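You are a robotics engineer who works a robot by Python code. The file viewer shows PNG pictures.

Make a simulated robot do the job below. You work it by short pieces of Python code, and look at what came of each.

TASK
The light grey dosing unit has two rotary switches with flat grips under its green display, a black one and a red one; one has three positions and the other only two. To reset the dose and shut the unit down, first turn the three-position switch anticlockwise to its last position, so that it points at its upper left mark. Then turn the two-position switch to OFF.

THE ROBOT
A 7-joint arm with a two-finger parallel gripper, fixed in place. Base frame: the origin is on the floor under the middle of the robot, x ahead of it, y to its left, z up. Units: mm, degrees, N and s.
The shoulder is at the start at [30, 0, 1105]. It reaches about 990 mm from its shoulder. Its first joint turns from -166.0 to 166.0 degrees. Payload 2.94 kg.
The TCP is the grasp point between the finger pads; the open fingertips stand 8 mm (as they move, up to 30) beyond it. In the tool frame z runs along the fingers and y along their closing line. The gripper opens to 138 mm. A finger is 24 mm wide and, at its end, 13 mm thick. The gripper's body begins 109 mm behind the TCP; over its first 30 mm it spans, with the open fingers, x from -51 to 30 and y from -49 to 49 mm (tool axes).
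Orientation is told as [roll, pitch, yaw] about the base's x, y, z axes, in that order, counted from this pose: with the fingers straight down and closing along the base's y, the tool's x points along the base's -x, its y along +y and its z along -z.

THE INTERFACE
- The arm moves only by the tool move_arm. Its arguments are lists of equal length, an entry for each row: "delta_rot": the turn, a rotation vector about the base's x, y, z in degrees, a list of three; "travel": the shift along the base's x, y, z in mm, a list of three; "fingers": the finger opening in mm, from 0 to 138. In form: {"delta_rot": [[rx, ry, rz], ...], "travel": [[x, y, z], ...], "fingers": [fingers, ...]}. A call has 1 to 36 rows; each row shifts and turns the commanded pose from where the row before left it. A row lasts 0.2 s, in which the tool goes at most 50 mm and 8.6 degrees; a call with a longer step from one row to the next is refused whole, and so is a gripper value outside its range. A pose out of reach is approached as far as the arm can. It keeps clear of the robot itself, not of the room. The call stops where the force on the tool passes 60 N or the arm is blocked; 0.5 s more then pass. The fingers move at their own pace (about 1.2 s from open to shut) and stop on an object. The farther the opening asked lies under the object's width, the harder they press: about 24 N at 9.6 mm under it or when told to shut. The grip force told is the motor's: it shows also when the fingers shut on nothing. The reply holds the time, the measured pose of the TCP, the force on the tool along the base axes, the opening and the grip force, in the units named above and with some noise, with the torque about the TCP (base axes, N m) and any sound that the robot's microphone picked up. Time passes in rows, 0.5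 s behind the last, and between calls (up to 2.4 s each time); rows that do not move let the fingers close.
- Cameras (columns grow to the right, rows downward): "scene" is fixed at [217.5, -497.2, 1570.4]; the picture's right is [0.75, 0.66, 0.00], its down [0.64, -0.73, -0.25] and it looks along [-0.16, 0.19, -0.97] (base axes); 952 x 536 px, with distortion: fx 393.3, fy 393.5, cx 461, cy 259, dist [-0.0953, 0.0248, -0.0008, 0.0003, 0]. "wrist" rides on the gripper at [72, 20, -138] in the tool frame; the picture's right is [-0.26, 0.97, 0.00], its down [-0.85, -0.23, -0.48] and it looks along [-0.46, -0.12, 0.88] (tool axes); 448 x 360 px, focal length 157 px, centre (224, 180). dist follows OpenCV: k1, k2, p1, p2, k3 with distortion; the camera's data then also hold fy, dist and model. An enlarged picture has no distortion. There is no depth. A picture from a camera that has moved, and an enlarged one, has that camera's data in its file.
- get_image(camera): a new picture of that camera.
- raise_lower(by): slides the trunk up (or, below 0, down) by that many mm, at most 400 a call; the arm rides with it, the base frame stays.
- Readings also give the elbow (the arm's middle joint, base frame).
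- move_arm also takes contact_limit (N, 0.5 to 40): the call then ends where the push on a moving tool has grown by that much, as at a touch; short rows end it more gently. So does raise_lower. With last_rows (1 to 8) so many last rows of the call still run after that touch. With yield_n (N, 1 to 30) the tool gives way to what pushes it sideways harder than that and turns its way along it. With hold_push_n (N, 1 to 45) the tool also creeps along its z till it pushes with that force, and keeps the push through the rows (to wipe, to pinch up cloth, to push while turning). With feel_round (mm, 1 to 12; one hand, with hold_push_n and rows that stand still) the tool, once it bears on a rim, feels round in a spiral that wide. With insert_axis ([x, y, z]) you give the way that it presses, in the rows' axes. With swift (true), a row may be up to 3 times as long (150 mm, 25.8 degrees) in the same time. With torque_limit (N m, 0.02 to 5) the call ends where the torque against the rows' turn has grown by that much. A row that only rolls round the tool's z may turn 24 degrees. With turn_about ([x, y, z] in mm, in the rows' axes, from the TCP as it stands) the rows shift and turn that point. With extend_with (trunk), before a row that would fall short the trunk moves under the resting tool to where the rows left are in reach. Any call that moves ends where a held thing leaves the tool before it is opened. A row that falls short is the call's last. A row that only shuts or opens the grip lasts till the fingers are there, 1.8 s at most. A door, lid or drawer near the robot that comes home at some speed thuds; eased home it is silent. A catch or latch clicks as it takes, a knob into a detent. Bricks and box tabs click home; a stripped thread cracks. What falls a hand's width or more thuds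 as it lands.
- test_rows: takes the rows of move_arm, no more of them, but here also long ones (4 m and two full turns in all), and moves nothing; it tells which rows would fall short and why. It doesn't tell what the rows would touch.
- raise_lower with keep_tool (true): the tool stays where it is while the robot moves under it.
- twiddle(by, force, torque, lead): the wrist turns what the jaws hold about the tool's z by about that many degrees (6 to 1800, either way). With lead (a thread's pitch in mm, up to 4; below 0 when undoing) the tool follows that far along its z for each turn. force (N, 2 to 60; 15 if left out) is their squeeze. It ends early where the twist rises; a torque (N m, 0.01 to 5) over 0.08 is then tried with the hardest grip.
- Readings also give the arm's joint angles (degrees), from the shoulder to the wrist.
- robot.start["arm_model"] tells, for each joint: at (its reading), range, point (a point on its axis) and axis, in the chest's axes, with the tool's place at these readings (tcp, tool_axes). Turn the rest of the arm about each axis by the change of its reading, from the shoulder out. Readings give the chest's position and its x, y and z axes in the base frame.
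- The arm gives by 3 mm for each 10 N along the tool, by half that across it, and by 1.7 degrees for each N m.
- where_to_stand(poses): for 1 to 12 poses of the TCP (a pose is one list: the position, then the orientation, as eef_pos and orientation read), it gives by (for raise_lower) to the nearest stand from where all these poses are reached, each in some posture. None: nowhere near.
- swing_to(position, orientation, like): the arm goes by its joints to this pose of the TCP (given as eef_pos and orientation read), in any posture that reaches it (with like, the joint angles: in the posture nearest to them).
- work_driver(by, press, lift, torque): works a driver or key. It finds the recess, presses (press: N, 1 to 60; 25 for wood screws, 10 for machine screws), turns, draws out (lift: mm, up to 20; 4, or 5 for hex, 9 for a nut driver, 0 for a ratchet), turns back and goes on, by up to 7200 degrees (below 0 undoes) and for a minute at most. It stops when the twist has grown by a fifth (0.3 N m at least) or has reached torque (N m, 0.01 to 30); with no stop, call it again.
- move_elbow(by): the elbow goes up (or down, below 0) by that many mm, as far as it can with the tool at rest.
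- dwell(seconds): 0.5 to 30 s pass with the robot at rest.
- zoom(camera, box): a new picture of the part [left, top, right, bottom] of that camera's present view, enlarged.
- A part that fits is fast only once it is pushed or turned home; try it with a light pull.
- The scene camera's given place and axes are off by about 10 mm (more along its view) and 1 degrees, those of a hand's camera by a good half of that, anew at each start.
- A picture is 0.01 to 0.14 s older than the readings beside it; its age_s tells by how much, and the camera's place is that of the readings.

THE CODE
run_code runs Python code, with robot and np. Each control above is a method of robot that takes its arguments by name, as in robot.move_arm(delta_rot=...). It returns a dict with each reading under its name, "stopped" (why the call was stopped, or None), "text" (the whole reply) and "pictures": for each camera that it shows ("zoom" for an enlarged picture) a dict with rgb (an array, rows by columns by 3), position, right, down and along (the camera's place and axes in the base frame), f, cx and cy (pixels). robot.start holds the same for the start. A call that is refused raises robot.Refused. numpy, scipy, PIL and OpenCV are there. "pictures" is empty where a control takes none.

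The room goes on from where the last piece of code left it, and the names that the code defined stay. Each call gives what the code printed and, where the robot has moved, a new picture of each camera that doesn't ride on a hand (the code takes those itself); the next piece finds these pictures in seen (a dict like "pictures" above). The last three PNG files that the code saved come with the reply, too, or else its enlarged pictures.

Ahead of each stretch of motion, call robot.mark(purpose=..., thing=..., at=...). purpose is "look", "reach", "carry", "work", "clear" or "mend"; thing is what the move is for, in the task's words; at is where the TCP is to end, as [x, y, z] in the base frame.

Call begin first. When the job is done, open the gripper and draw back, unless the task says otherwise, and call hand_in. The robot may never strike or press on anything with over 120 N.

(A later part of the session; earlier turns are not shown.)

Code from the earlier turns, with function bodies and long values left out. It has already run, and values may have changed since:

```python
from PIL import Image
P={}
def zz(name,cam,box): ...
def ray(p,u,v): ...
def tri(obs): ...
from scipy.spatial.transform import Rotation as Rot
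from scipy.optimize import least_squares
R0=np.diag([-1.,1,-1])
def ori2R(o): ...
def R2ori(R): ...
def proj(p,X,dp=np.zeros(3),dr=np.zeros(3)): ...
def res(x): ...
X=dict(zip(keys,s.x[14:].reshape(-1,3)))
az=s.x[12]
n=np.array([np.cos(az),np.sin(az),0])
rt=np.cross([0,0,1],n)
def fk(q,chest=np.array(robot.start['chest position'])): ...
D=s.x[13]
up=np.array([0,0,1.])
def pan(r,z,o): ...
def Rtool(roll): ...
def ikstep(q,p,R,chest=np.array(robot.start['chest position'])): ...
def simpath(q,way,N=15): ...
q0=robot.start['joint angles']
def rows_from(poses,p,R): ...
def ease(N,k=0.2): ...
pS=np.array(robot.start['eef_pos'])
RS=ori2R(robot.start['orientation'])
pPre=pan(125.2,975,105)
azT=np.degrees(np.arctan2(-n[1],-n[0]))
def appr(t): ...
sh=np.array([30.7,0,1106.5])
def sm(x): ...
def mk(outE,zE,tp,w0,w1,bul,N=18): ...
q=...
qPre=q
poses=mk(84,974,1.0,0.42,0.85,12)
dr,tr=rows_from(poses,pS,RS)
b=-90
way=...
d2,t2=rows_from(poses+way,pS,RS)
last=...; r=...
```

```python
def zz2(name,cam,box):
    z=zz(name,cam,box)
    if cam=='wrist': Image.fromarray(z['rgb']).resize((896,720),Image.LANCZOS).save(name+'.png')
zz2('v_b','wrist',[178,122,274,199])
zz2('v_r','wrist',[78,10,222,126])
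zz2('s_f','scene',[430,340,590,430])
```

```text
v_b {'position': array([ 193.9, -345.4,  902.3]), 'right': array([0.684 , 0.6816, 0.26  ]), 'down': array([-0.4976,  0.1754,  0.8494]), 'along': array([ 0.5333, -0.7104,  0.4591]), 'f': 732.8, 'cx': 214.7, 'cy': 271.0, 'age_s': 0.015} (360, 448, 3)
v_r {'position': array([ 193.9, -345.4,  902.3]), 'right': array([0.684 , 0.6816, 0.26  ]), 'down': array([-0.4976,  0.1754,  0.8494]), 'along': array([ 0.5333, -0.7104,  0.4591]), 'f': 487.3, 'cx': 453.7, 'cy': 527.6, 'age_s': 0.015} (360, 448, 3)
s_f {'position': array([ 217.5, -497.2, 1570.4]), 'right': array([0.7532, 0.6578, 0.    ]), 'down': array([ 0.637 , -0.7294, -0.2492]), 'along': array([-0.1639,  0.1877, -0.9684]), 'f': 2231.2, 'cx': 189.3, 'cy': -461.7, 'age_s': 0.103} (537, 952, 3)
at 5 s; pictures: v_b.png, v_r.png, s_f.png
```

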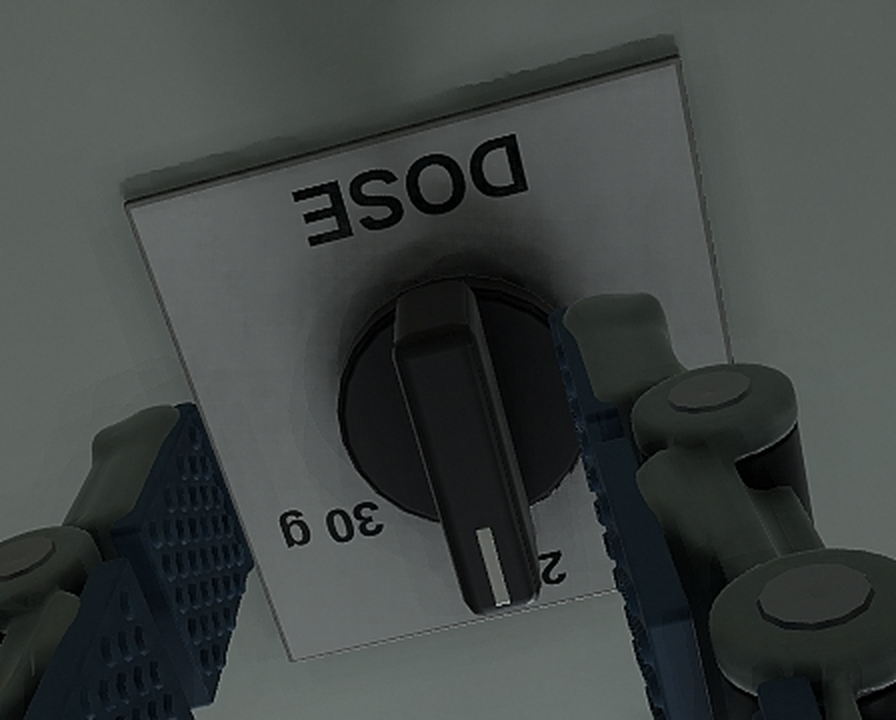

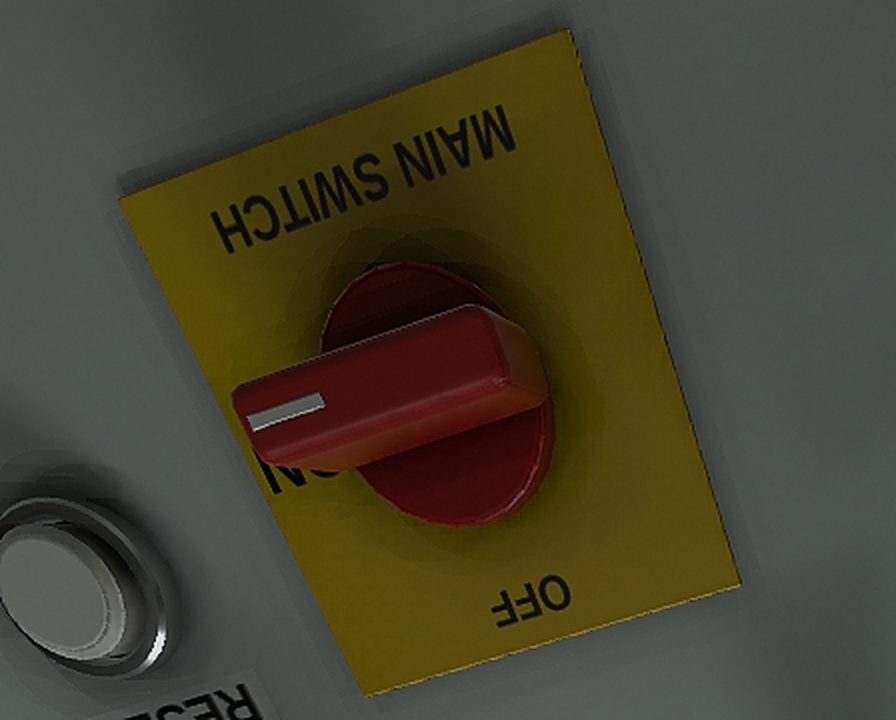

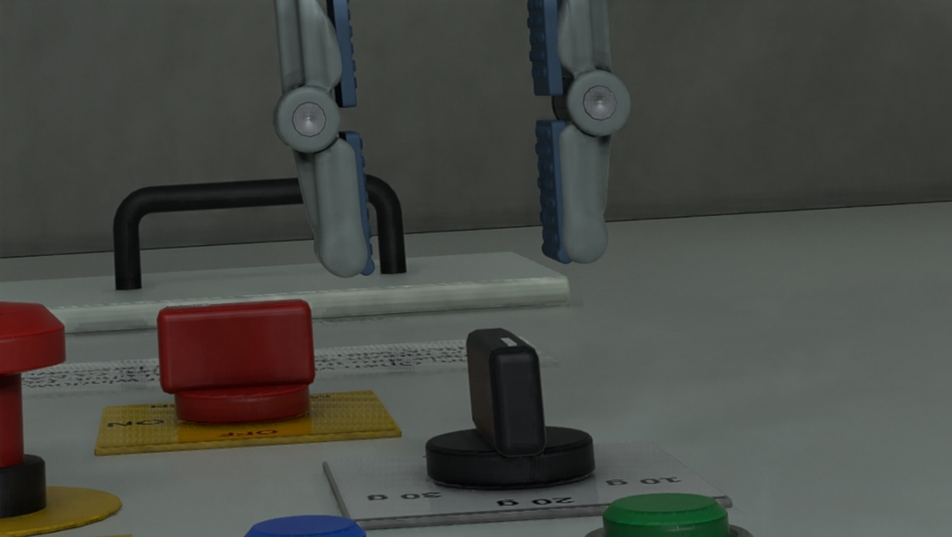

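```python
p1=np.array(last['eef_pos']);R1=ori2R(last['orientation'])
toolpose={'w':(pS,RS),'v':(p1,R1)}
obs={
'bpl_ul':[('s_sw',885,347),('w_b',205.5,342)],
'bpl_ur':[('s_sw',387,378),('w_sw',84,216),('v_b',145.5,330)],
'bpl_ll':[('w_b',333,259),('v_b',339.5,30.5)],
'bpl_lr':[('v_b',63.5,104),('w_r',144,259.5),('s_sw',358,300)],
'ypl_ur':[('s_sw',55,286),('w_r',20,130),('v_r',184,348)],
'ypl_ul':[('s_sw',455,263),('v_r',370.5,292.5)],
'ypl_ll':[('s_sw',417,207),('w_r',407.5,252.5),('v_r',285,15)],
'ypl_lr':[('s_sw',65,229),('v_r',59.5,100)],
'bmark':[('s_sw',595,143),('w_b',120,100),('v_b',246.5,283.5)],
'green':[('s_sw',802,356),('w_sw',131,298),('w1',626/2.5,541/2.5)],
'blue':[('s_sw',327,384),('w_all',119,143),('w1',531/2.5,562/2.5)],
'disp_ll':[('s_all',782,312),('w_all',182,260)],
'fL_near':[('v_b',96,202)],
'fL_far':[('v_b',126,284),('s_f',373,272)],
'fR_near':[('v_b',276,156),('s_f',543,253)],
'fR_far':[('s_f',553,262)],
}
free=['bmark','green','blue','disp_ll']
def unpack(x):
    cs=x[:6];cw=x[6:12];az,d=x[12:14];br,bz,bh,yr,yz,yh,ft,fw=x[14:22]
    nn=np.array([np.cos(az),np.sin(az),0]);r_=np.cross(up,nn)
    X=dict(zip(free,x[22:].reshape(-1,3)))
    for nm,(r0,z0,h) in {'bpl':(br,bz,bh),'ypl':(yr,yz,yh)}.items():
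        for c,(a,b) in {'ul':(-1,1),'ur':(1,1),'ll':(-1,-1),'lr':(1,-1)}.items():
            X[nm+'_'+c]=r_*(r0+a*h)+up*(z0+b*h)+nn*d
    for c,(a,b) in {'fL_near':(1,-1),'fL_far':(-1,-1),'fR_near':(1,1),'fR_far':(-1,1)}.items():
        X[c]=p1+R1@np.array([a*fw,b*22.4,ft])
    return cs,cw,nn,r_,d,X
def camcorr(nm,cs,cw):
    if nm[0]=='s': return cs[:3],cs[3:]
    Rt=toolpose['v' if nm=='w1' else nm[0]][1]
    return Rt@cw[:3],Rt@cw[3:]
def res2(x,verbose=False):
    cs,cw,nn,r_,d,X=unpack(x);out=[]
    for k in obs:
        for nm,u,v in obs[k]:
            e=proj(P[nm],X[k],*camcorr(nm,cs,cw))-[u,v]
            sg=P[nm]['f']/1000*1.2+0.5
            if k[0]=='f': sg*=2
            out+=list(e/sg)
            if verbose: print(k,nm,e.round(1))
    out+=list(cs[:3]/7)+list(cs[3:]/0.7)+list(cw[:3]/3.5)+list(cw[3:]/0.4)+[(x[21]-11)/1.5]
    return np.array(out)
x0=np.r_[np.zeros(12),az,D,125,974,44,188,837,44,28,11,np.concatenate([X[k] for k in free])]
s2=least_squares(res2,x0);res2(s2.x,True)
sd=np.sqrt(np.diag(np.linalg.inv(s2.jac.T@s2.jac)))
print(s2.cost,s2.x[:12].round(2),np.degrees(s2.x[12]),s2.x[13:22].round(1));print(sd[:22].round(2))
cs,cw,n2,rt2,D2,X2=unpack(s2.x)
for k in free: print(k,X2[k].round(1),'right %.1f up %.1f out %.1f'%(X2[k]@rt2,X2[k][2],X2[k]@n2-D2))
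print('tcp',p1@rt2,p1[2],p1@n2-D2)
```

```text
bpl_ul s_sw [ 1.1 -2.5]
bpl_ul w_b [-1.3  1.4]
bpl_ur s_sw [ 3.5 -1.9]
bpl_ur w_sw [-0.3 -0.6]
bpl_ur v_b [ 1.2 -0. ]
bpl_ll w_b [-0.   0.3]
bpl_ll v_b [-1.  -0.5]
bpl_lr v_b [ 0.7 -0.8]
bpl_lr w_r [-1.5  0. ]
bpl_lr s_sw [-2.8 -0.2]
ypl_ur s_sw [-0.2 -1.6]
ypl_ur w_r [-0.2 -0.6]
ypl_ur v_r [-0.6  0.3]
ypl_ul s_sw [-0.3 -3.7]
ypl_ul v_r [ 0.1 -0.2]
ypl_ll s_sw [1.1 3.1]
ypl_ll w_r [ 1.6 -0.8]
ypl_ll v_r [-0.5 -0.4]
ypl_lr s_sw [0.1 3.1]
ypl_lr v_r [0.8 0.5]
bmark s_sw [ 2.  -1.3]
bmark w_b [-1.5 -0.5]
bmark v_b [ 0.5 -0.6]
green s_sw [-4.6  2.5]
green w_sw [1.  0.3]
green w1 [0.2 1.2]
blue s_sw [0.4 3.2]
blue w_all [ 0.4 -0.3]
blue w1 [-0.4  0.9]
disp_ll s_all [-0.2 -0.2]
disp_ll w_all [0.  0.1]
fL_near v_b [2.5 0. ]
fL_far v_b [ 2.7 -0.1]
fL_far s_f [ 2.2 -1.2]
fR_near v_b [-4.9  2.4]
fR_near s_f [-3.3  1.4]
fR_far s_f [ 3.3 -1.1]
18.17333571178027 [ 0.24 -2.12 -6.93  0.38 -0.56  0.75  0.93  5.48 -4.75 -0.02  0.35 -0.29] 135.15039919241704 [-596.7  121.1  989.6   42.2  181.4  858.6   42.5   27.4   12.3]
[2.2  1.99 3.44 0.19 0.19 0.32 0.73 0.57 1.23 0.16 0.13 0.1  0.   0.7
 2.52 0.48 0.2  2.7  0.46 0.22 0.94 0.44]
bmark [ 314.6 -483.8 1004.4] right 121.1 up 1004.4 out 32.5
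green [ 341.2 -489.8 1093.8] right 106.6 up 1093.8 out 9.4
blue [ 291.2 -539.6 1094.7] right 177.2 up 1094.7 out 9.7
disp_ll [ 362.2 -483.4 1163.3] right 87.3 up 1163.3 out -1.0
tcp 127.727325462327 975.5 75.95280417067443
at 5 s; pictures: none, as the robot has not moved
```

```python
zz2('v_fl','wrist',[168,152,222,195])
zz2('v_fr','wrist',[216,144,270,187])
zz2('s_f2','scene',[470,350,560,401])
```

```text
v_fl {'position': array([ 193.9, -345.4,  902.3]), 'right': array([0.684 , 0.6816, 0.26  ]), 'down': array([-0.4976,  0.1754,  0.8494]), 'along': array([ 0.5333, -0.7104,  0.4591]), 'f': 1302.7, 'cx': 464.6, 'cy': 233.9, 'age_s': 0.015} (360, 448, 3)
v_fr {'position': array([ 193.9, -345.4,  902.3]), 'right': array([0.684 , 0.6816, 0.26  ]), 'down': array([-0.4976,  0.1754,  0.8494]), 'along': array([ 0.5333, -0.7104,  0.4591]), 'f': 1302.7, 'cx': 66.4, 'cy': 300.3, 'age_s': 0.015} (360, 448, 3)
s_f2 {'position': array([ 217.5, -497.2, 1570.4]), 'right': array([0.7532, 0.6578, 0.    ]), 'down': array([ 0.637 , -0.7294, -0.2492]), 'along': array([-0.1639,  0.1877, -0.9684]), 'f': 3965.3, 'cx': -78.0, 'cy': -922.4, 'age_s': 0.103} (537, 952, 3)
at 5 s; pictures: v_fl.png, v_fr.png, s_f2.png
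```

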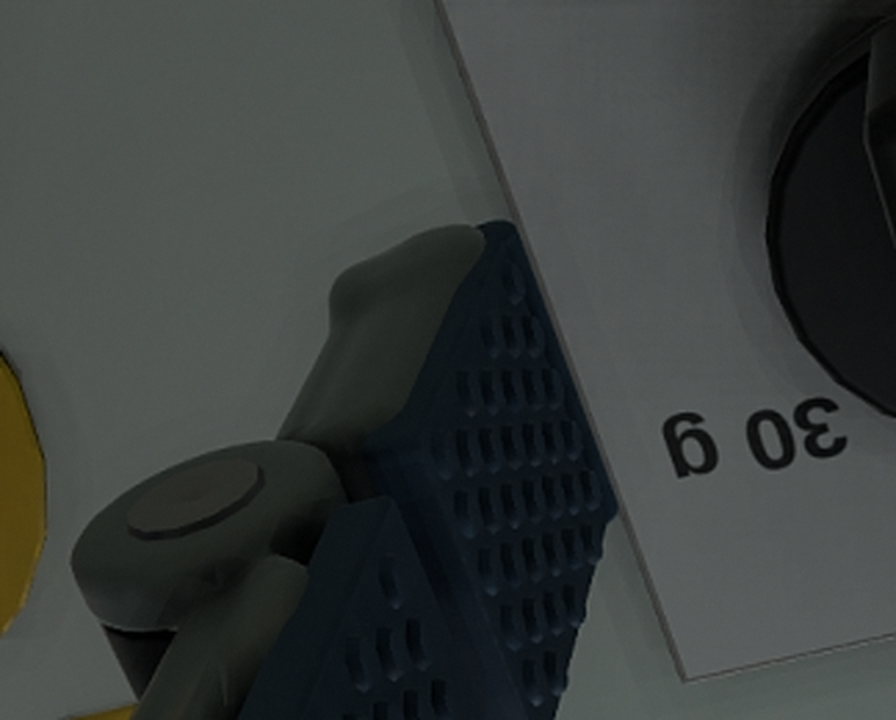

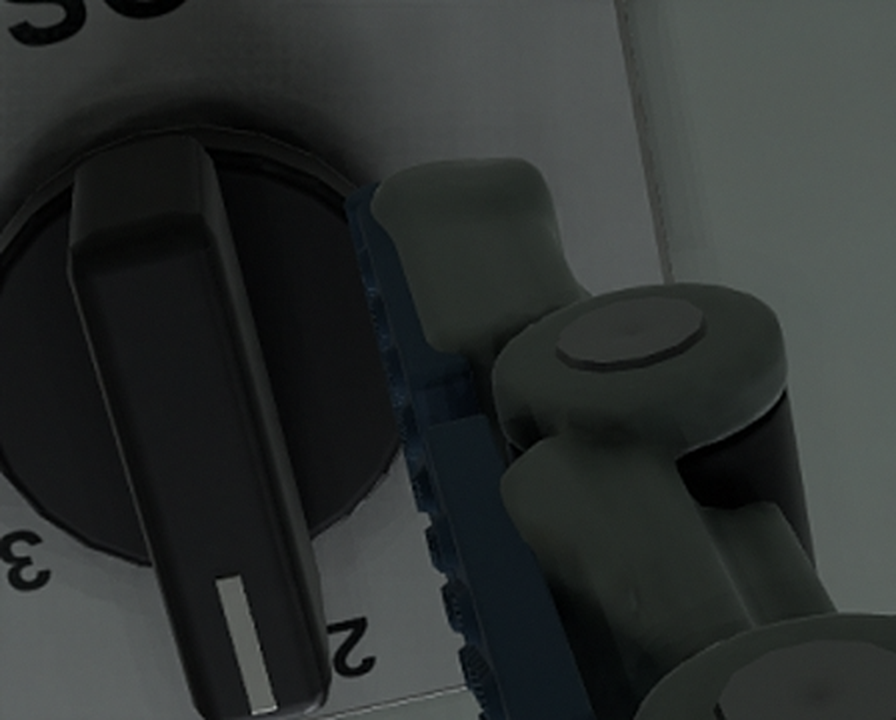

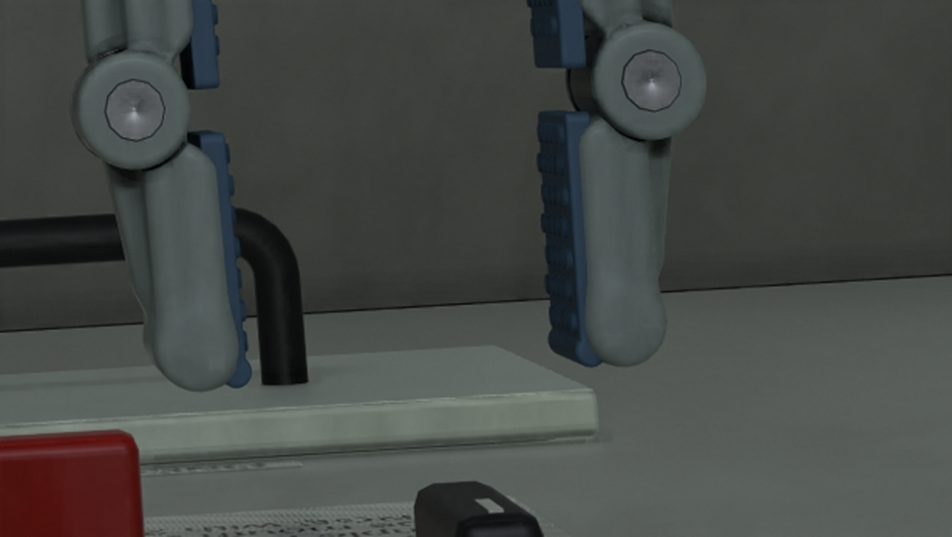

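```python
obs.update({
'fL_near':[('v_fl',257,112)],
'fL_far':[('v_fl',308.5,258),('s_f2',249,384)],
'fR_near':[('v_fr',173,97),('s_f2',549,347)],
'fR_far':[('s_f2',577,362)],
'pL_near':[('v_fl',98,249)],'pR_near':[('v_fr',315.5,164)],
'pL_far':[('s_f2',135,110)],'pR_far':[('s_f2',651,80)],
})
_unp=unpack
def unpack3(x):
    cs,cw,nn,r_,d,X=_unp(x[:-4]);g,px,py,pz=x[-4:];ft,fw=x[20:22]
    for c,(a,b) in {'L_near':(1,-1),'L_far':(-1,-1),'R_near':(1,1),'R_far':(-1,1)}.items():
        X['f'+c]=p1+R1@np.array([a*fw,b*g,ft]);X['p'+c]=p1+R1@np.array([a*px,b*py,pz])
    return cs,cw,nn,r_,d,X
def res3(x,verbose=False):
    cs,cw,nn,r_,d,X=unpack3(x);out=[]
    for k in obs:
        for nm,u,v in obs[k]:
            e=proj(P[nm],X[k],*camcorr(nm,cs,cw))-[u,v]
            sg=P[nm]['f']/1000*1.2+0.5
            if k[0]=='f': sg*=2
            out+=list(e/sg)
            if verbose: print(k,nm,e.round(1))
    out+=list(cs[:3]/7)+list(cs[3:]/0.7)+list(cw[:3]/3.5)+list(cw[3:]/0.4)+[(x[21]-11.5)/1.0,(x[-4]-23)/1,(x[-3]-13)/2]
    return np.array(out)
s3=least_squares(res3,np.r_[s2.x,23,13,35,-8]);res3(s3.x,True)
sd=np.sqrt(np.diag(np.linalg.inv(s3.jac.T@s3.jac)))
print(s3.cost,s3.x[:12].round(2),np.degrees(s3.x[12]),s3.x[13:22].round(1),s3.x[-4:].round(1));print(sd[:22].round(2))
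cs,cw,n2,rt2,D2,X2=unpack3(s3.x)
for k in free: print(k,X2[k].round(1),'right %.1f up %.1f out %.1f'%(X2[k]@rt2,X2[k][2],X2[k]@n2-D2))
print('tcp',p1@rt2,p1[2],p1@n2-D2)
import cv2
def pan2(r,z,o): return rt2*r+up*z+n2*(D2+o)
def overlay(nm,curves,fn,sc=2):
    im=np.array(Image.fromarray(P[nm]['rgb']).resize((P[nm]['rgb'].shape[1]*sc,P[nm]['rgb'].shape[0]*sc),Image.LANCZOS))
    im=np.clip(im.astype(float)*1.6,0,255).astype(np.uint8)
    for C,col in curves:
        uv=np.array([proj(P[nm],c,*camcorr(nm,cs,cw)) for c in C])*sc
        cv2.polylines(im,[np.round(uv).astype(np.int32)],True,col,1,cv2.LINE_AA)
    Image.fromarray(im).save(fn)
def circ(r0,z0,o,rad): return [pan2(r0+rad*np.cos(a),z0+rad*np.sin(a),o) for a in np.linspace(0,2*np.pi,48)]
def rect(r0,z0,o,a,b): return [pan2(r0+i*a,z0+j*b,o) for i,j in [(-1,-1),(1,-1),(1,1),(-1,1)]]
br,bz,_,yr,yz=s3.x[14:19]
cv=[(circ(br,bz,8,20),(0,255,0)),(rect(br,bz,32,6,22),(255,255,0)),(circ(yr,yz,8,20),(0,255,0)),(rect(yr,yz,32,22,6),(255,255,0))]
overlay('v_b',cv,'o1.png');overlay('v_r',cv,'o2.png');overlay('s_sw',cv,'o3.png',1)
```

```text
bpl_ul s_sw [ 0.8 -2.9]
bpl_ul w_b [-0.7  1.5]
bpl_ur s_sw [ 3.6 -1.7]
bpl_ur w_sw [-0.3 -0.6]
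bpl_ur v_b [ 1.3 -0.1]
bpl_ll w_b [0.1 0.4]
bpl_ll v_b [-1.3 -0.6]
bpl_lr v_b [ 0.7 -0.7]
bpl_lr w_r [-1.8 -0. ]
bpl_lr s_sw [-3.  -0.1]
ypl_ur s_sw [ 0.1 -1.3]
ypl_ur w_r [-0.2 -0.6]
ypl_ur v_r [-0.5  0.3]
ypl_ul s_sw [-0.4 -3.9]
ypl_ul v_r [ 0.2 -0.3]
ypl_ll s_sw [0.8 2.8]
ypl_ll w_r [ 1.5 -0.7]
ypl_ll v_r [-0.5 -0.4]
ypl_lr s_sw [0.  3.3]
ypl_lr v_r [0.6 0.5]
bmark s_sw [ 1.4 -1.2]
bmark w_b [-1.4 -0.5]
bmark v_b [ 0.6 -0.6]
green s_sw [-4.7  2.4]
green w_sw [1.  0.4]
green w1 [0.2 1.2]
blue s_sw [0.6 3.5]
blue w_all [ 0.4 -0.4]
blue w1 [-0.4  0.9]
disp_ll s_all [-0.4 -0.3]
disp_ll w_all [0.  0.2]
fL_near v_fl [-0.6  0.1]
fL_far v_fl [ 1.5 -1.2]
fL_far s_f2 [-0.1 -3.4]
fR_near v_fr [0.6 1.4]
fR_near s_f2 [1.  3.3]
fR_far s_f2 [ 2.9 -0.3]
pL_near v_fl [-0.1 -0.4]
pR_near v_fr [-0.4  0.6]
pL_far s_f2 [-1.6 -0.7]
pR_far s_f2 [3.2 0.7]
15.659345126760181 [-0.7  -2.24 -5.7   0.4  -0.61  0.63  1.2   5.   -5.36 -0.1   0.32 -0.26] 135.094903613937 [-596.8  120.8  989.6   42.3  181.1  858.3   42.6   27.4   12.3] [23.1 14.  36.8 -9.8]
[2.12 1.87 3.2  0.18 0.18 0.25 0.7  0.4  1.13 0.15 0.13 0.09 0.   0.68
 2.34 0.45 0.19 2.5  0.43 0.21 0.86 0.37]
bmark [ 314.4 -483.9 1004.5] right 120.8 up 1004.5 out 32.5
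green [ 341.  -490.  1094.2] right 106.3 up 1094.2 out 9.4
blue [ 290.8 -539.8 1094.9] right 177.1 up 1094.9 out 9.7
disp_ll [ 361.9 -483.6 1163.7] right 87.1 up 1163.7 out -0.9
tcp 127.22289327793301 975.5 75.92956346186111
at 5 s; pictures: o1.png, o2.png, o3.png
```

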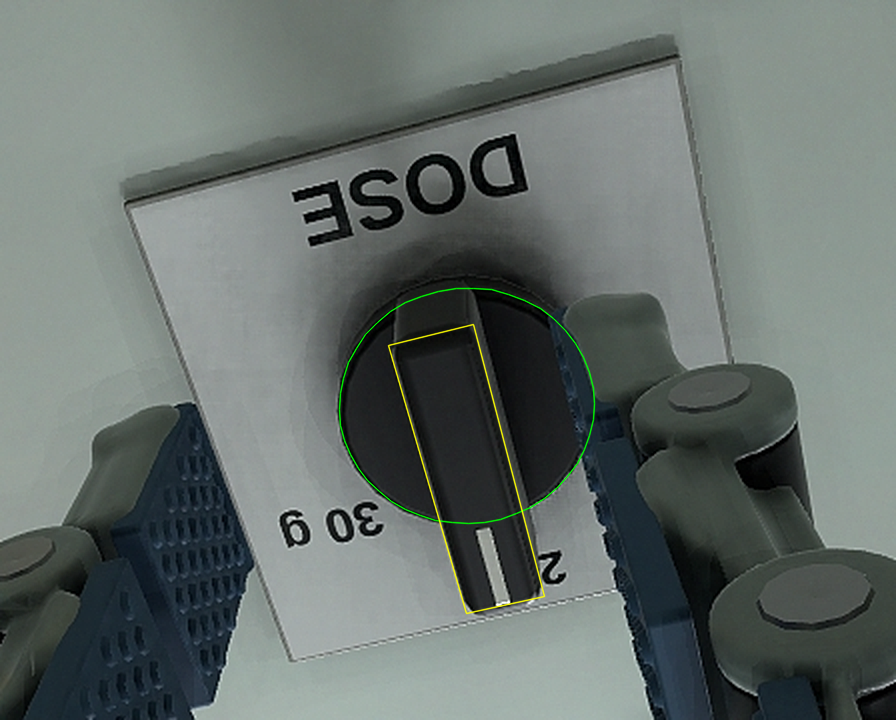

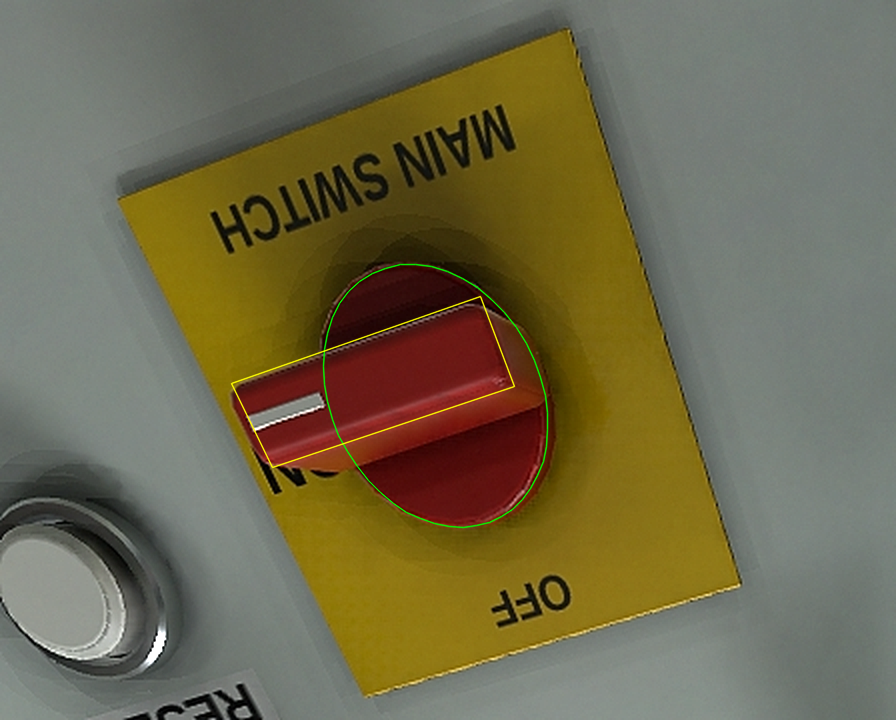

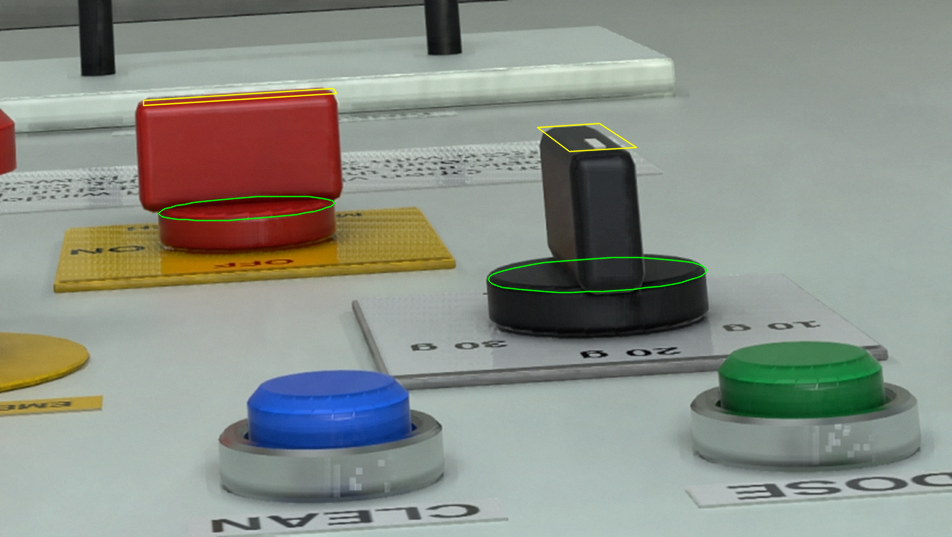

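```python
def onplane(nm,u,v,o=0):
    f=lambda x: proj(P[nm],pan2(x[0],x[1],o),*camcorr(nm,cs,cw))-[u,v]
    return least_squares(f,[150,930]).x
for lab,nm,u,v,c in [('10g','w_b',194,285,(br,bz)),('30g','v_b',165.5,262,(br,bz)),('20g','s_sw',630,353,(br,bz)),('OFF','v_r',265.5,300,(yr,yz))]:
    x=onplane(nm,u,v)-c;print(lab,x.round(1),np.degrees(np.arctan2(-x[0],x[1])).round(1))
def Rt2(roll):
    zt=-n2;xt=-up;yt=np.cross(zt,xt)
    return Rot.from_rotvec(n2*np.radians(roll)).as_matrix()@np.array([xt,yt,zt]).T
def cur(r): return np.array(r['eef_pos']),ori2R(r['orientation'])
def where(r):
    p,R=cur(r);e=np.degrees(Rot.from_matrix(R@Rt2(0).T).as_rotvec())
    return 'right %.1f z %.1f out %.1f roll %.1f tilt %.1f'%(p@rt2,p[2],p@n2-D2,e@n2,np.degrees(np.arccos(np.clip(-R[:,2]@n2,-1,1))))
def slerp(Ra,Rb,t): return Rot.from_rotvec(Rot.from_matrix(Rb@Ra.T).as_rotvec()*t).as_matrix()@Ra
p,R=cur(last);a=np.array([p@rt2,p[2],p@n2-D2]);bb=np.array([br,bz,43.])
poses=[]
for t in ease(6,0.25):
    u=1-(1-min(1,t/0.7))**2
    poses.append((pan2(a[0]+(bb[0]-a[0])*u,a[1]+(bb[1]-a[1])*u,a[2]+(bb[2]-a[2])*t),slerp(R,Rt2(0),u)))
dr,tr=rows_from(poses,p,R)
robot.mark(purpose="reach",thing="three-position switch (black)",at=poses[-1][0].round(1).tolist())
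last=robot.move_arm(delta_rot=dr,travel=tr,fingers=[45,45,38,30,26,26],contact_limit=10);print(last['text']);print(where(last))
zz2('g_b','wrist',[170,140,290,236]);zz2('s_g','scene',[470,370,570,430])
```

```text
10g [-28.2  16.4] 59.7
30g [28.  17.8] -57.6
20g [ 0.3 35.1] -0.5
OFF [ 0.3 34.3] -0.5
time_s: 6.9
eef_pos: [306.6, -475.4, 990.1]
orientation: [91.6, -89.6, -136.3]
force: [0.2, 0.5, 0.9]
wrist_torque: [0.04, 0.01, -0.02]
opening: 25.9
gripper_force: 0.1
joint angles: [92.2, 46.0, 18.7, 138.1, -33.5, -84.7, -12.2]
elbow: [29.8, -282.2, 1329.7]
joints allow a turn about the tool's z of: [280.0, -270.0]
trunk travel left (down, up): [-325.0, 129.0]
chest position: [0.7, 0.1, 1106.3]
chest axes: [[1.0, 0.0, 0.0], [0.0, 1.0, 0.0], [0.0, 0.0, 1.0]]
right 120.3 z 990.1 out 44.0 roll -0.4 tilt 0.2
g_b {'position': array([ 222. , -364.8,  916.6]), 'right': array([0.6767, 0.6855, 0.2686]), 'down': array([-0.5046,  0.1661,  0.8472]), 'along': array([ 0.5362, -0.7089,  0.4583]), 'f': 586.2, 'cx': 201.6, 'cy': 150.1, 'age_s': 0.015} (360, 448, 3)
s_g {'position': array([ 217.5, -497.2, 1570.4]), 'right': array([0.7532, 0.6578, 0.    ]), 'down': array([ 0.637 , -0.7294, -0.2492]), 'along': array([-0.1639,  0.1877, -0.9684]), 'f': 3322.6, 'cx': -34.8, 'cy': -945.3, 'age_s': 0.103} (537, 952, 3)
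at 7 s; pictures: scene, g_b.png, s_g.png
```

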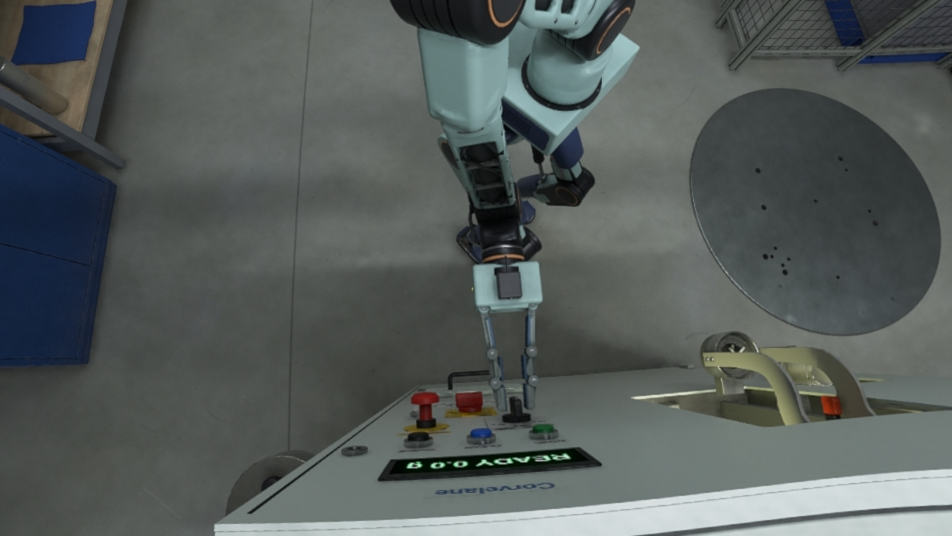

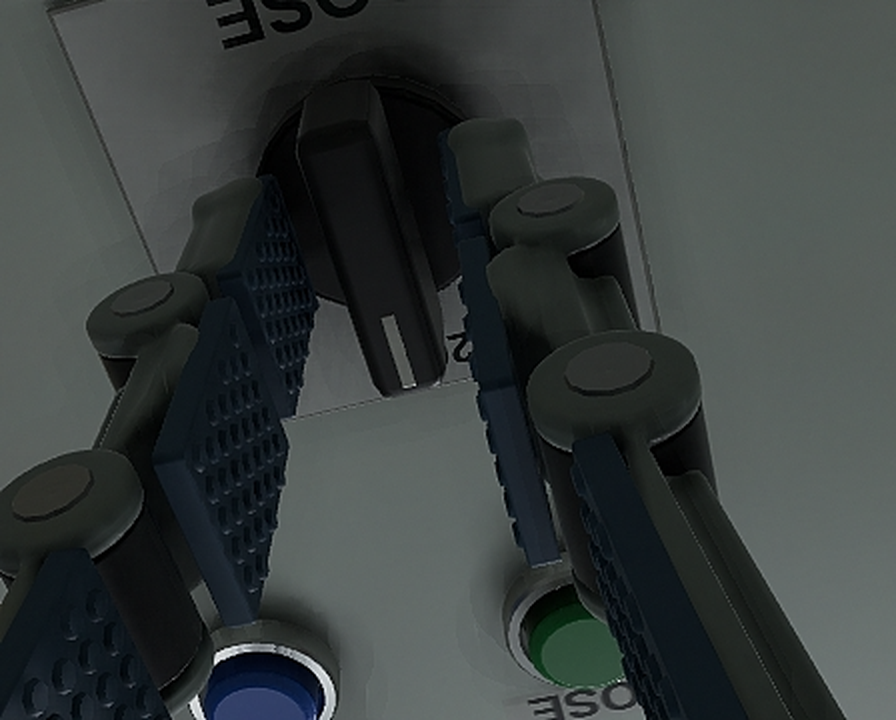

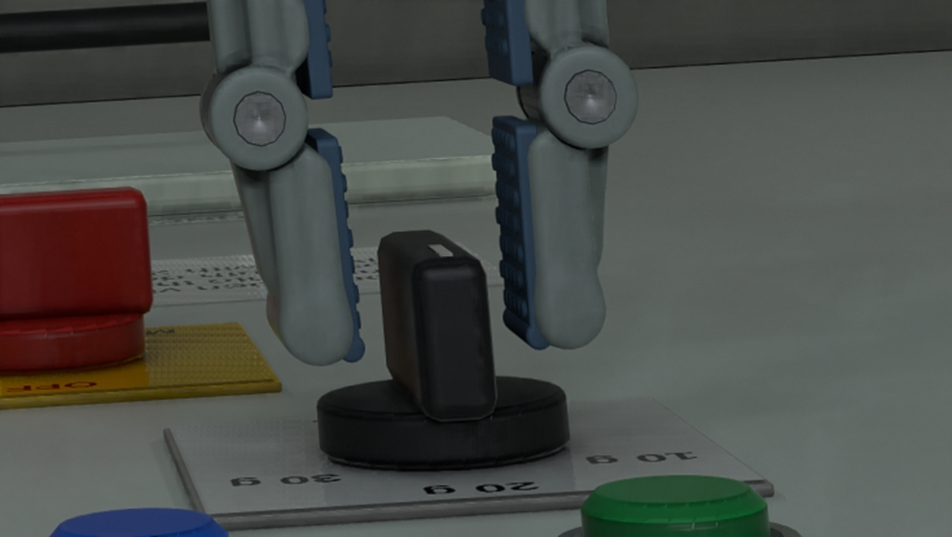

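```python
robot.mark(purpose="work",thing="three-position switch (black): turn anticlockwise to its upper left mark",at=last['eef_pos'])
last=robot.move_arm(delta_rot=[[0,0,0]],travel=[[0,0,0]],fingers=[0]);print(last['text']);print(where(last))
if 8<last['opening']<15 and np.linalg.norm(last['force'])<15:
    e=np.diff(np.r_[0,ease(11,0.2)])*60.5
    last=robot.move_arm(delta_rot=[(n2*x).tolist() for x in e],travel=[[0,0,0]]*len(e),fingers=[0]*len(e),torque_limit=0.9);print(last['text']);print(where(last))
zz2('g_b2','wrist',[160,120,300,232]);zz2('s_g2','scene',[380,370,610,500])
```

```text
time_s: 7.4
eef_pos: [307.1, -476.5, 990.1]
orientation: [92.3, -89.7, -136.9]
force: [-0.8, 0.2, -0.4]
mean force: [-0.29, -0.72, 0.21]
wrist_torque: [-0.03, -0.04, 0.01]
opening: 12.1
gripper_force: 23.8
joint angles: [92.2, 46.0, 18.7, 137.9, -33.5, -84.5, -12.1]
elbow: [29.8, -282.2, 1329.7]
joints allow a turn about the tool's z of: [280.0, -270.0]
trunk travel left (down, up): [-325.0, 129.0]
chest position: [0.6, 0.1, 1106.3]
chest axes: [[1.0, 0.0, 0.0001], [0.0, 1.0, 0.0], [-0.0001, 0.0, 1.0]]
right 120.7 z 990.1 out 42.9 roll -0.3 tilt 0.3
time_s: 9.9
eef_pos: [307.1, -476.6, 990.2]
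orientation: [-90.0, -29.9, 45.0]
force: [-1.6, -1.5, -0.3]
wrist_torque: [-0.04, -0.02, -0.01]
opening: 12.1
gripper_force: 23.2
joint angles: [77.5, 44.2, 4.1, 138.0, -29.6, -90.4, -63.6]
elbow: [94.3, -267.5, 1340.4]
joints allow a turn about the tool's z of: [340.0, -210.0]
trunk travel left (down, up): [-325.0, 129.0]
chest position: [-0.5, -0.1, 1105.4]
chest axes: [[1.0, 0.0, 0.0002], [0.0, 1.0, 0.0002], [-0.0002, -0.0002, 1.0]]
heard: click
right 120.8 z 990.2 out 42.8 roll 60.1 tilt 0.1
g_b2 {'position': array([ 171.5, -417.9,  934.4]), 'right': array([ 0.5   ,  0.5022, -0.7056]), 'down': array([0.1011, 0.7753, 0.6234]), 'along': array([ 0.8601, -0.3831,  0.3369]), 'f': 502.5, 'cx': 204.8, 'cy': 192.8, 'age_s': 0.019} (360, 448, 3)
s_g2 {'position': array([ 217.5, -497.2, 1570.4]), 'right': array([0.7532, 0.6578, 0.    ]), 'down': array([ 0.637 , -0.7294, -0.2492]), 'along': array([-0.1639,  0.1877, -0.9684]), 'f': 1496.7, 'cx': 339.1, 'cy': -426.3, 'age_s': 0.073} (537, 952, 3)
at 10 s; pictures: scene, g_b2.png, s_g2.png
```

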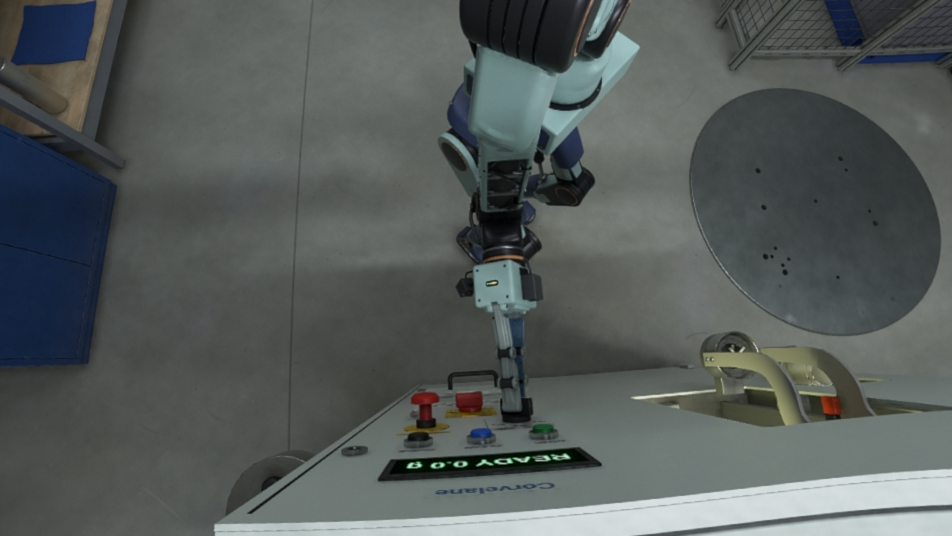

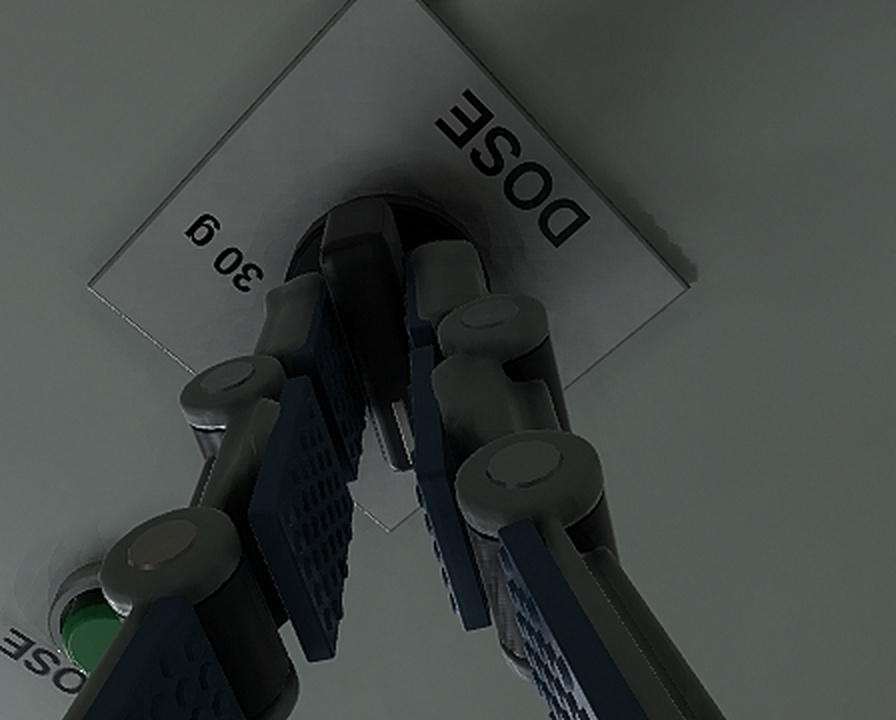

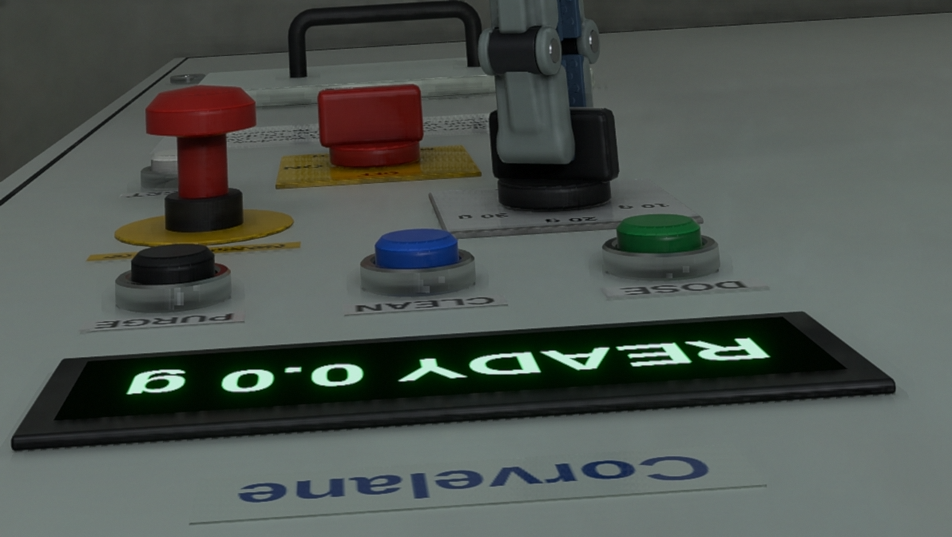

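```python
p,R=cur(last)
def transit():
    L=[]
    # out along the axis, across, and in again, in one arc
    ctrl=[(0,43),(0,54),(0.03,68),(0.14,78),(0.33,82),(0.55,82),(0.76,82),(0.91,80),(0.99,74),(1,68)]
    for u,o in ctrl[1:]:
        L.append((pan2(br+(yr-br)*u,bz+(yz-bz)*u,o),Rt2(60+30*u)))
    return L
TA=transit()
way=[(pan2(yr,yz,43),Rt2(90))]+[(pan2(yr,yz,43),Rt2(a)) for a in np.linspace(90,181,11)[1:]]+[(pan2(yr,yz,80),Rt2(181)),(pan2(yr,yz+15,115),Rt2(181))]
d2,t2=rows_from(TA+way,p,R)
print(robot.test_rows(delta_rot=d2,travel=t2,fingers=[36]*len(d2))['text'])
q=last['joint angles']
for pp,RR in TA+way:
    q,e=ikstep(q,pp,RR);el=fk(q)[2][3];print(q.round(),round(e,1),'elbow right %.0f z %.0f out %.0f'%(el@rt2,el[2],el@n2-D2))
print('opening corner',onplane('w1',947/2.5,530/2.5),onplane('w1',1075/2.5,0))
print(np.linalg.norm(d2,axis=1).round(1),np.linalg.norm(t2,axis=1).round(1))
```

```text
every row is in reach
[ 78.  44.   3. 140. -31. -92. -64.] 0.0 elbow right 128 z 1341 out 344
[ 79.  45.   2. 141. -32. -94. -65.] 0.0 elbow right 132 z 1337 out 343
[ 79.  48.   0. 141. -34. -97. -69.] 0.0 elbow right 141 z 1322 out 335
[  79.   53.   -2.  138.  -36. -100.  -75.] 0.0 elbow right 151 z 1296 out 320
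[  78.   59.   -5.  134.  -37. -103.  -81.] 0.0 elbow right 159 z 1265 out 305
[  78.   64.   -7.  130.  -37. -104.  -86.] 0.0 elbow right 164 z 1236 out 293
[  77.   67.   -8.  127.  -37. -105.  -89.] 0.0 elbow right 167 z 1215 out 286
[  77.   69.   -9.  124.  -36. -105.  -91.] 0.0 elbow right 166 z 1205 out 282
[  77.   69.   -8.  123.  -35. -104.  -91.] 0.1 elbow right 165 z 1205 out 281
[  76.   68.   -7.  120.  -34. -101.  -89.] 0.0 elbow right 159 z 1207 out 278
[  73.   69.   -9.  120.  -32. -102.  -97.] 0.0 elbow right 148 z 1206 out 272
[  71.   69.  -11.  120.  -30. -103. -104.] 0.0 elbow right 137 z 1204 out 265
[  69.   70.  -13.  120.  -29. -104. -111.] 0.0 elbow right 126 z 1201 out 259
[  66.   70.  -15.  120.  -27. -105. -118.] 0.0 elbow right 115 z 1198 out 253
[  64.   71.  -17.  120.  -25. -106. -125.] 0.0 elbow right 103 z 1194 out 247
[  62.   71.  -20.  120.  -23. -107. -132.] 0.0 elbow right 91 z 1190 out 242
[  59.   72.  -22.  120.  -21. -108. -138.] 0.0 elbow right 79 z 1186 out 237
[  57.   73.  -24.  120.  -19. -109. -145.] 0.0 elbow right 67 z 1180 out 232
[  55.   74.  -26.  120.  -17. -110. -152.] 0.0 elbow right 54 z 1175 out 228
[  53.   75.  -28.  120.  -14. -110. -158.] 0.0 elbow right 41 z 1168 out 224
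[  56.   76.  -27.  125.  -18. -115. -162.] 5.9 elbow right 64 z 1166 out 229
[  67.   71.  -22.  130.  -31. -115. -172.] 16.4 elbow right 119 z 1193 out 254
opening corner [-116.90520764 1147.65572176] [-114.51833688  871.95139299]
[0.1 0.9 3.3 5.7 6.6 6.3 4.5 2.4 0.3 0.  9.1 9.1 9.1 9.1 9.1 9.1 9.1 9.1
 9.1 9.1 0.  0. ] [11.2 14.7 18.8 27.7 31.8 30.3 21.8 13.   6.2 25.   0.   0.   0.   0.
  0.   0.   0.   0.   0.   0.  37.  38.1]
at 10 s; pictures: scene
```

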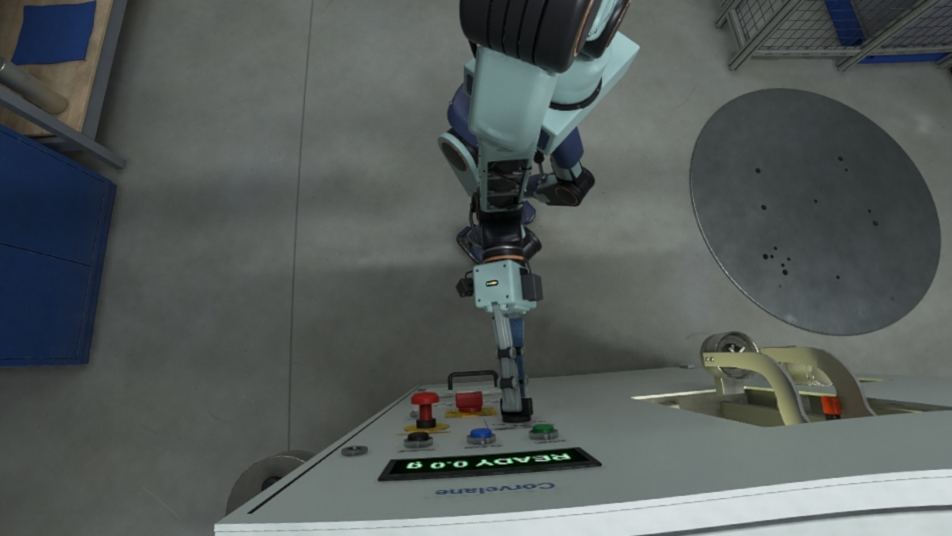

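```python
p,R=cur(last)
poses=[(p,R),(p+n2*8,R),(p+n2*20,R),(p+n2*28,R)]
dr,tr=rows_from(poses,p,R)
robot.mark(purpose="clear",thing="three-position switch (black)",at=poses[-1][0].round(1).tolist())
last=robot.move_arm(delta_rot=dr,travel=tr,fingers=[34]*4);print(last['text']);print(where(last))
if last['stopped'] is None:
    p,R=cur(last)
    ctrl=[(0.05,76),(0.19,80),(0.39,82),(0.60,82),(0.79,80),(0.93,76),(0.99,68),(1,57),(1,47),(1,42.5)]
    poses=[(pan2(br+(yr-br)*u,bz+(yz-bz)*u,o),Rt2(60+30*u)) for u,o in ctrl]
    dr,tr=rows_from(poses,p,R)
    robot.mark(purpose="reach",thing="two-position switch (red)",at=poses[-1][0].round(1).tolist())
    last=robot.move_arm(delta_rot=dr,travel=tr,fingers=[34]*8+[30,28]);print(last['text']);print(where(last))
zz2('g_r','wrist',[170,140,290,236]);zz2('s_g3','scene',[430,365,570,444])
w=robot.get_image(camera='wrist')['pictures']['wrist'];P['g_w']=w
Image.fromarray(w['rgb']).resize((1120,900),Image.LANCZOS).save('w2.png')
```

```text
time_s: 11.4
eef_pos: [288.3, -456.8, 987.5]
orientation: [-90.1, -29.6, 45.2]
force: [-1.1, 0.0, 0.7]
wrist_torque: [-0.01, 0.0, -0.02]
opening: 33.6
gripper_force: 0.0
joint angles: [79.8, 43.9, 3.5, 142.0, -32.5, -93.7, -65.4]
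elbow: [80.2, -270.5, 1339.5]
joints allow a turn about the tool's z of: [340.0, -210.0]
trunk travel left (down, up): [-325.0, 129.0]
chest position: [0.2, -0.4, 1103.6]
chest axes: [[1.0, 0.0, 0.0], [0.0, 1.0, 0.0], [0.0, 0.0, 1.0]]
right 120.0 z 987.5 out 70.1 roll 60.4 tilt 0.1
time_s: 14.0
eef_pos: [263.9, -519.1, 859.4]
orientation: [-89.9, -0.2, 45.1]
force: [-0.4, 0.1, -1.0]
wrist_torque: [-0.03, 0.02, 0.03]
opening: 32.8
gripper_force: 1.0
joint angles: [76.1, 67.7, -6.3, 120.7, -34.1, -100.1, -89.5]
elbow: [111.6, -337.3, 1208.8]
joints allow a turn about the tool's z of: [320.0, -160.0]
trunk travel left (down, up): [-325.0, 129.0]
chest position: [0.2, -0.4, 1104.0]
chest axes: [[1.0, 0.0, 0.0], [0.0, 1.0, 0.0], [0.0, 0.0, 1.0]]
right 181.4 z 859.4 out 43.4 roll 89.8 tilt 0.1
g_r {'position': array([ 115.4, -475. ,  838.4]), 'right': array([ 0.1866,  0.1886, -0.9642]), 'down': array([0.2579, 0.9375, 0.2333]), 'along': array([ 0.948 , -0.2923,  0.1263]), 'f': 586.2, 'cx': 201.6, 'cy': 150.1, 'age_s': 0.036} (360, 448, 3)
s_g3 {'position': array([ 217.5, -497.2, 1570.4]), 'right': array([0.7532, 0.6578, 0.    ]), 'down': array([ 0.637 , -0.7294, -0.2492]), 'along': array([-0.1639,  0.1877, -0.9684]), 'f': 2525.8, 'cx': 217.6, 'cy': -686.1, 'age_s': 0.09} (537, 952, 3)
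at 14 s; pictures: scene, g_r.png, s_g3.png, w2.png
```

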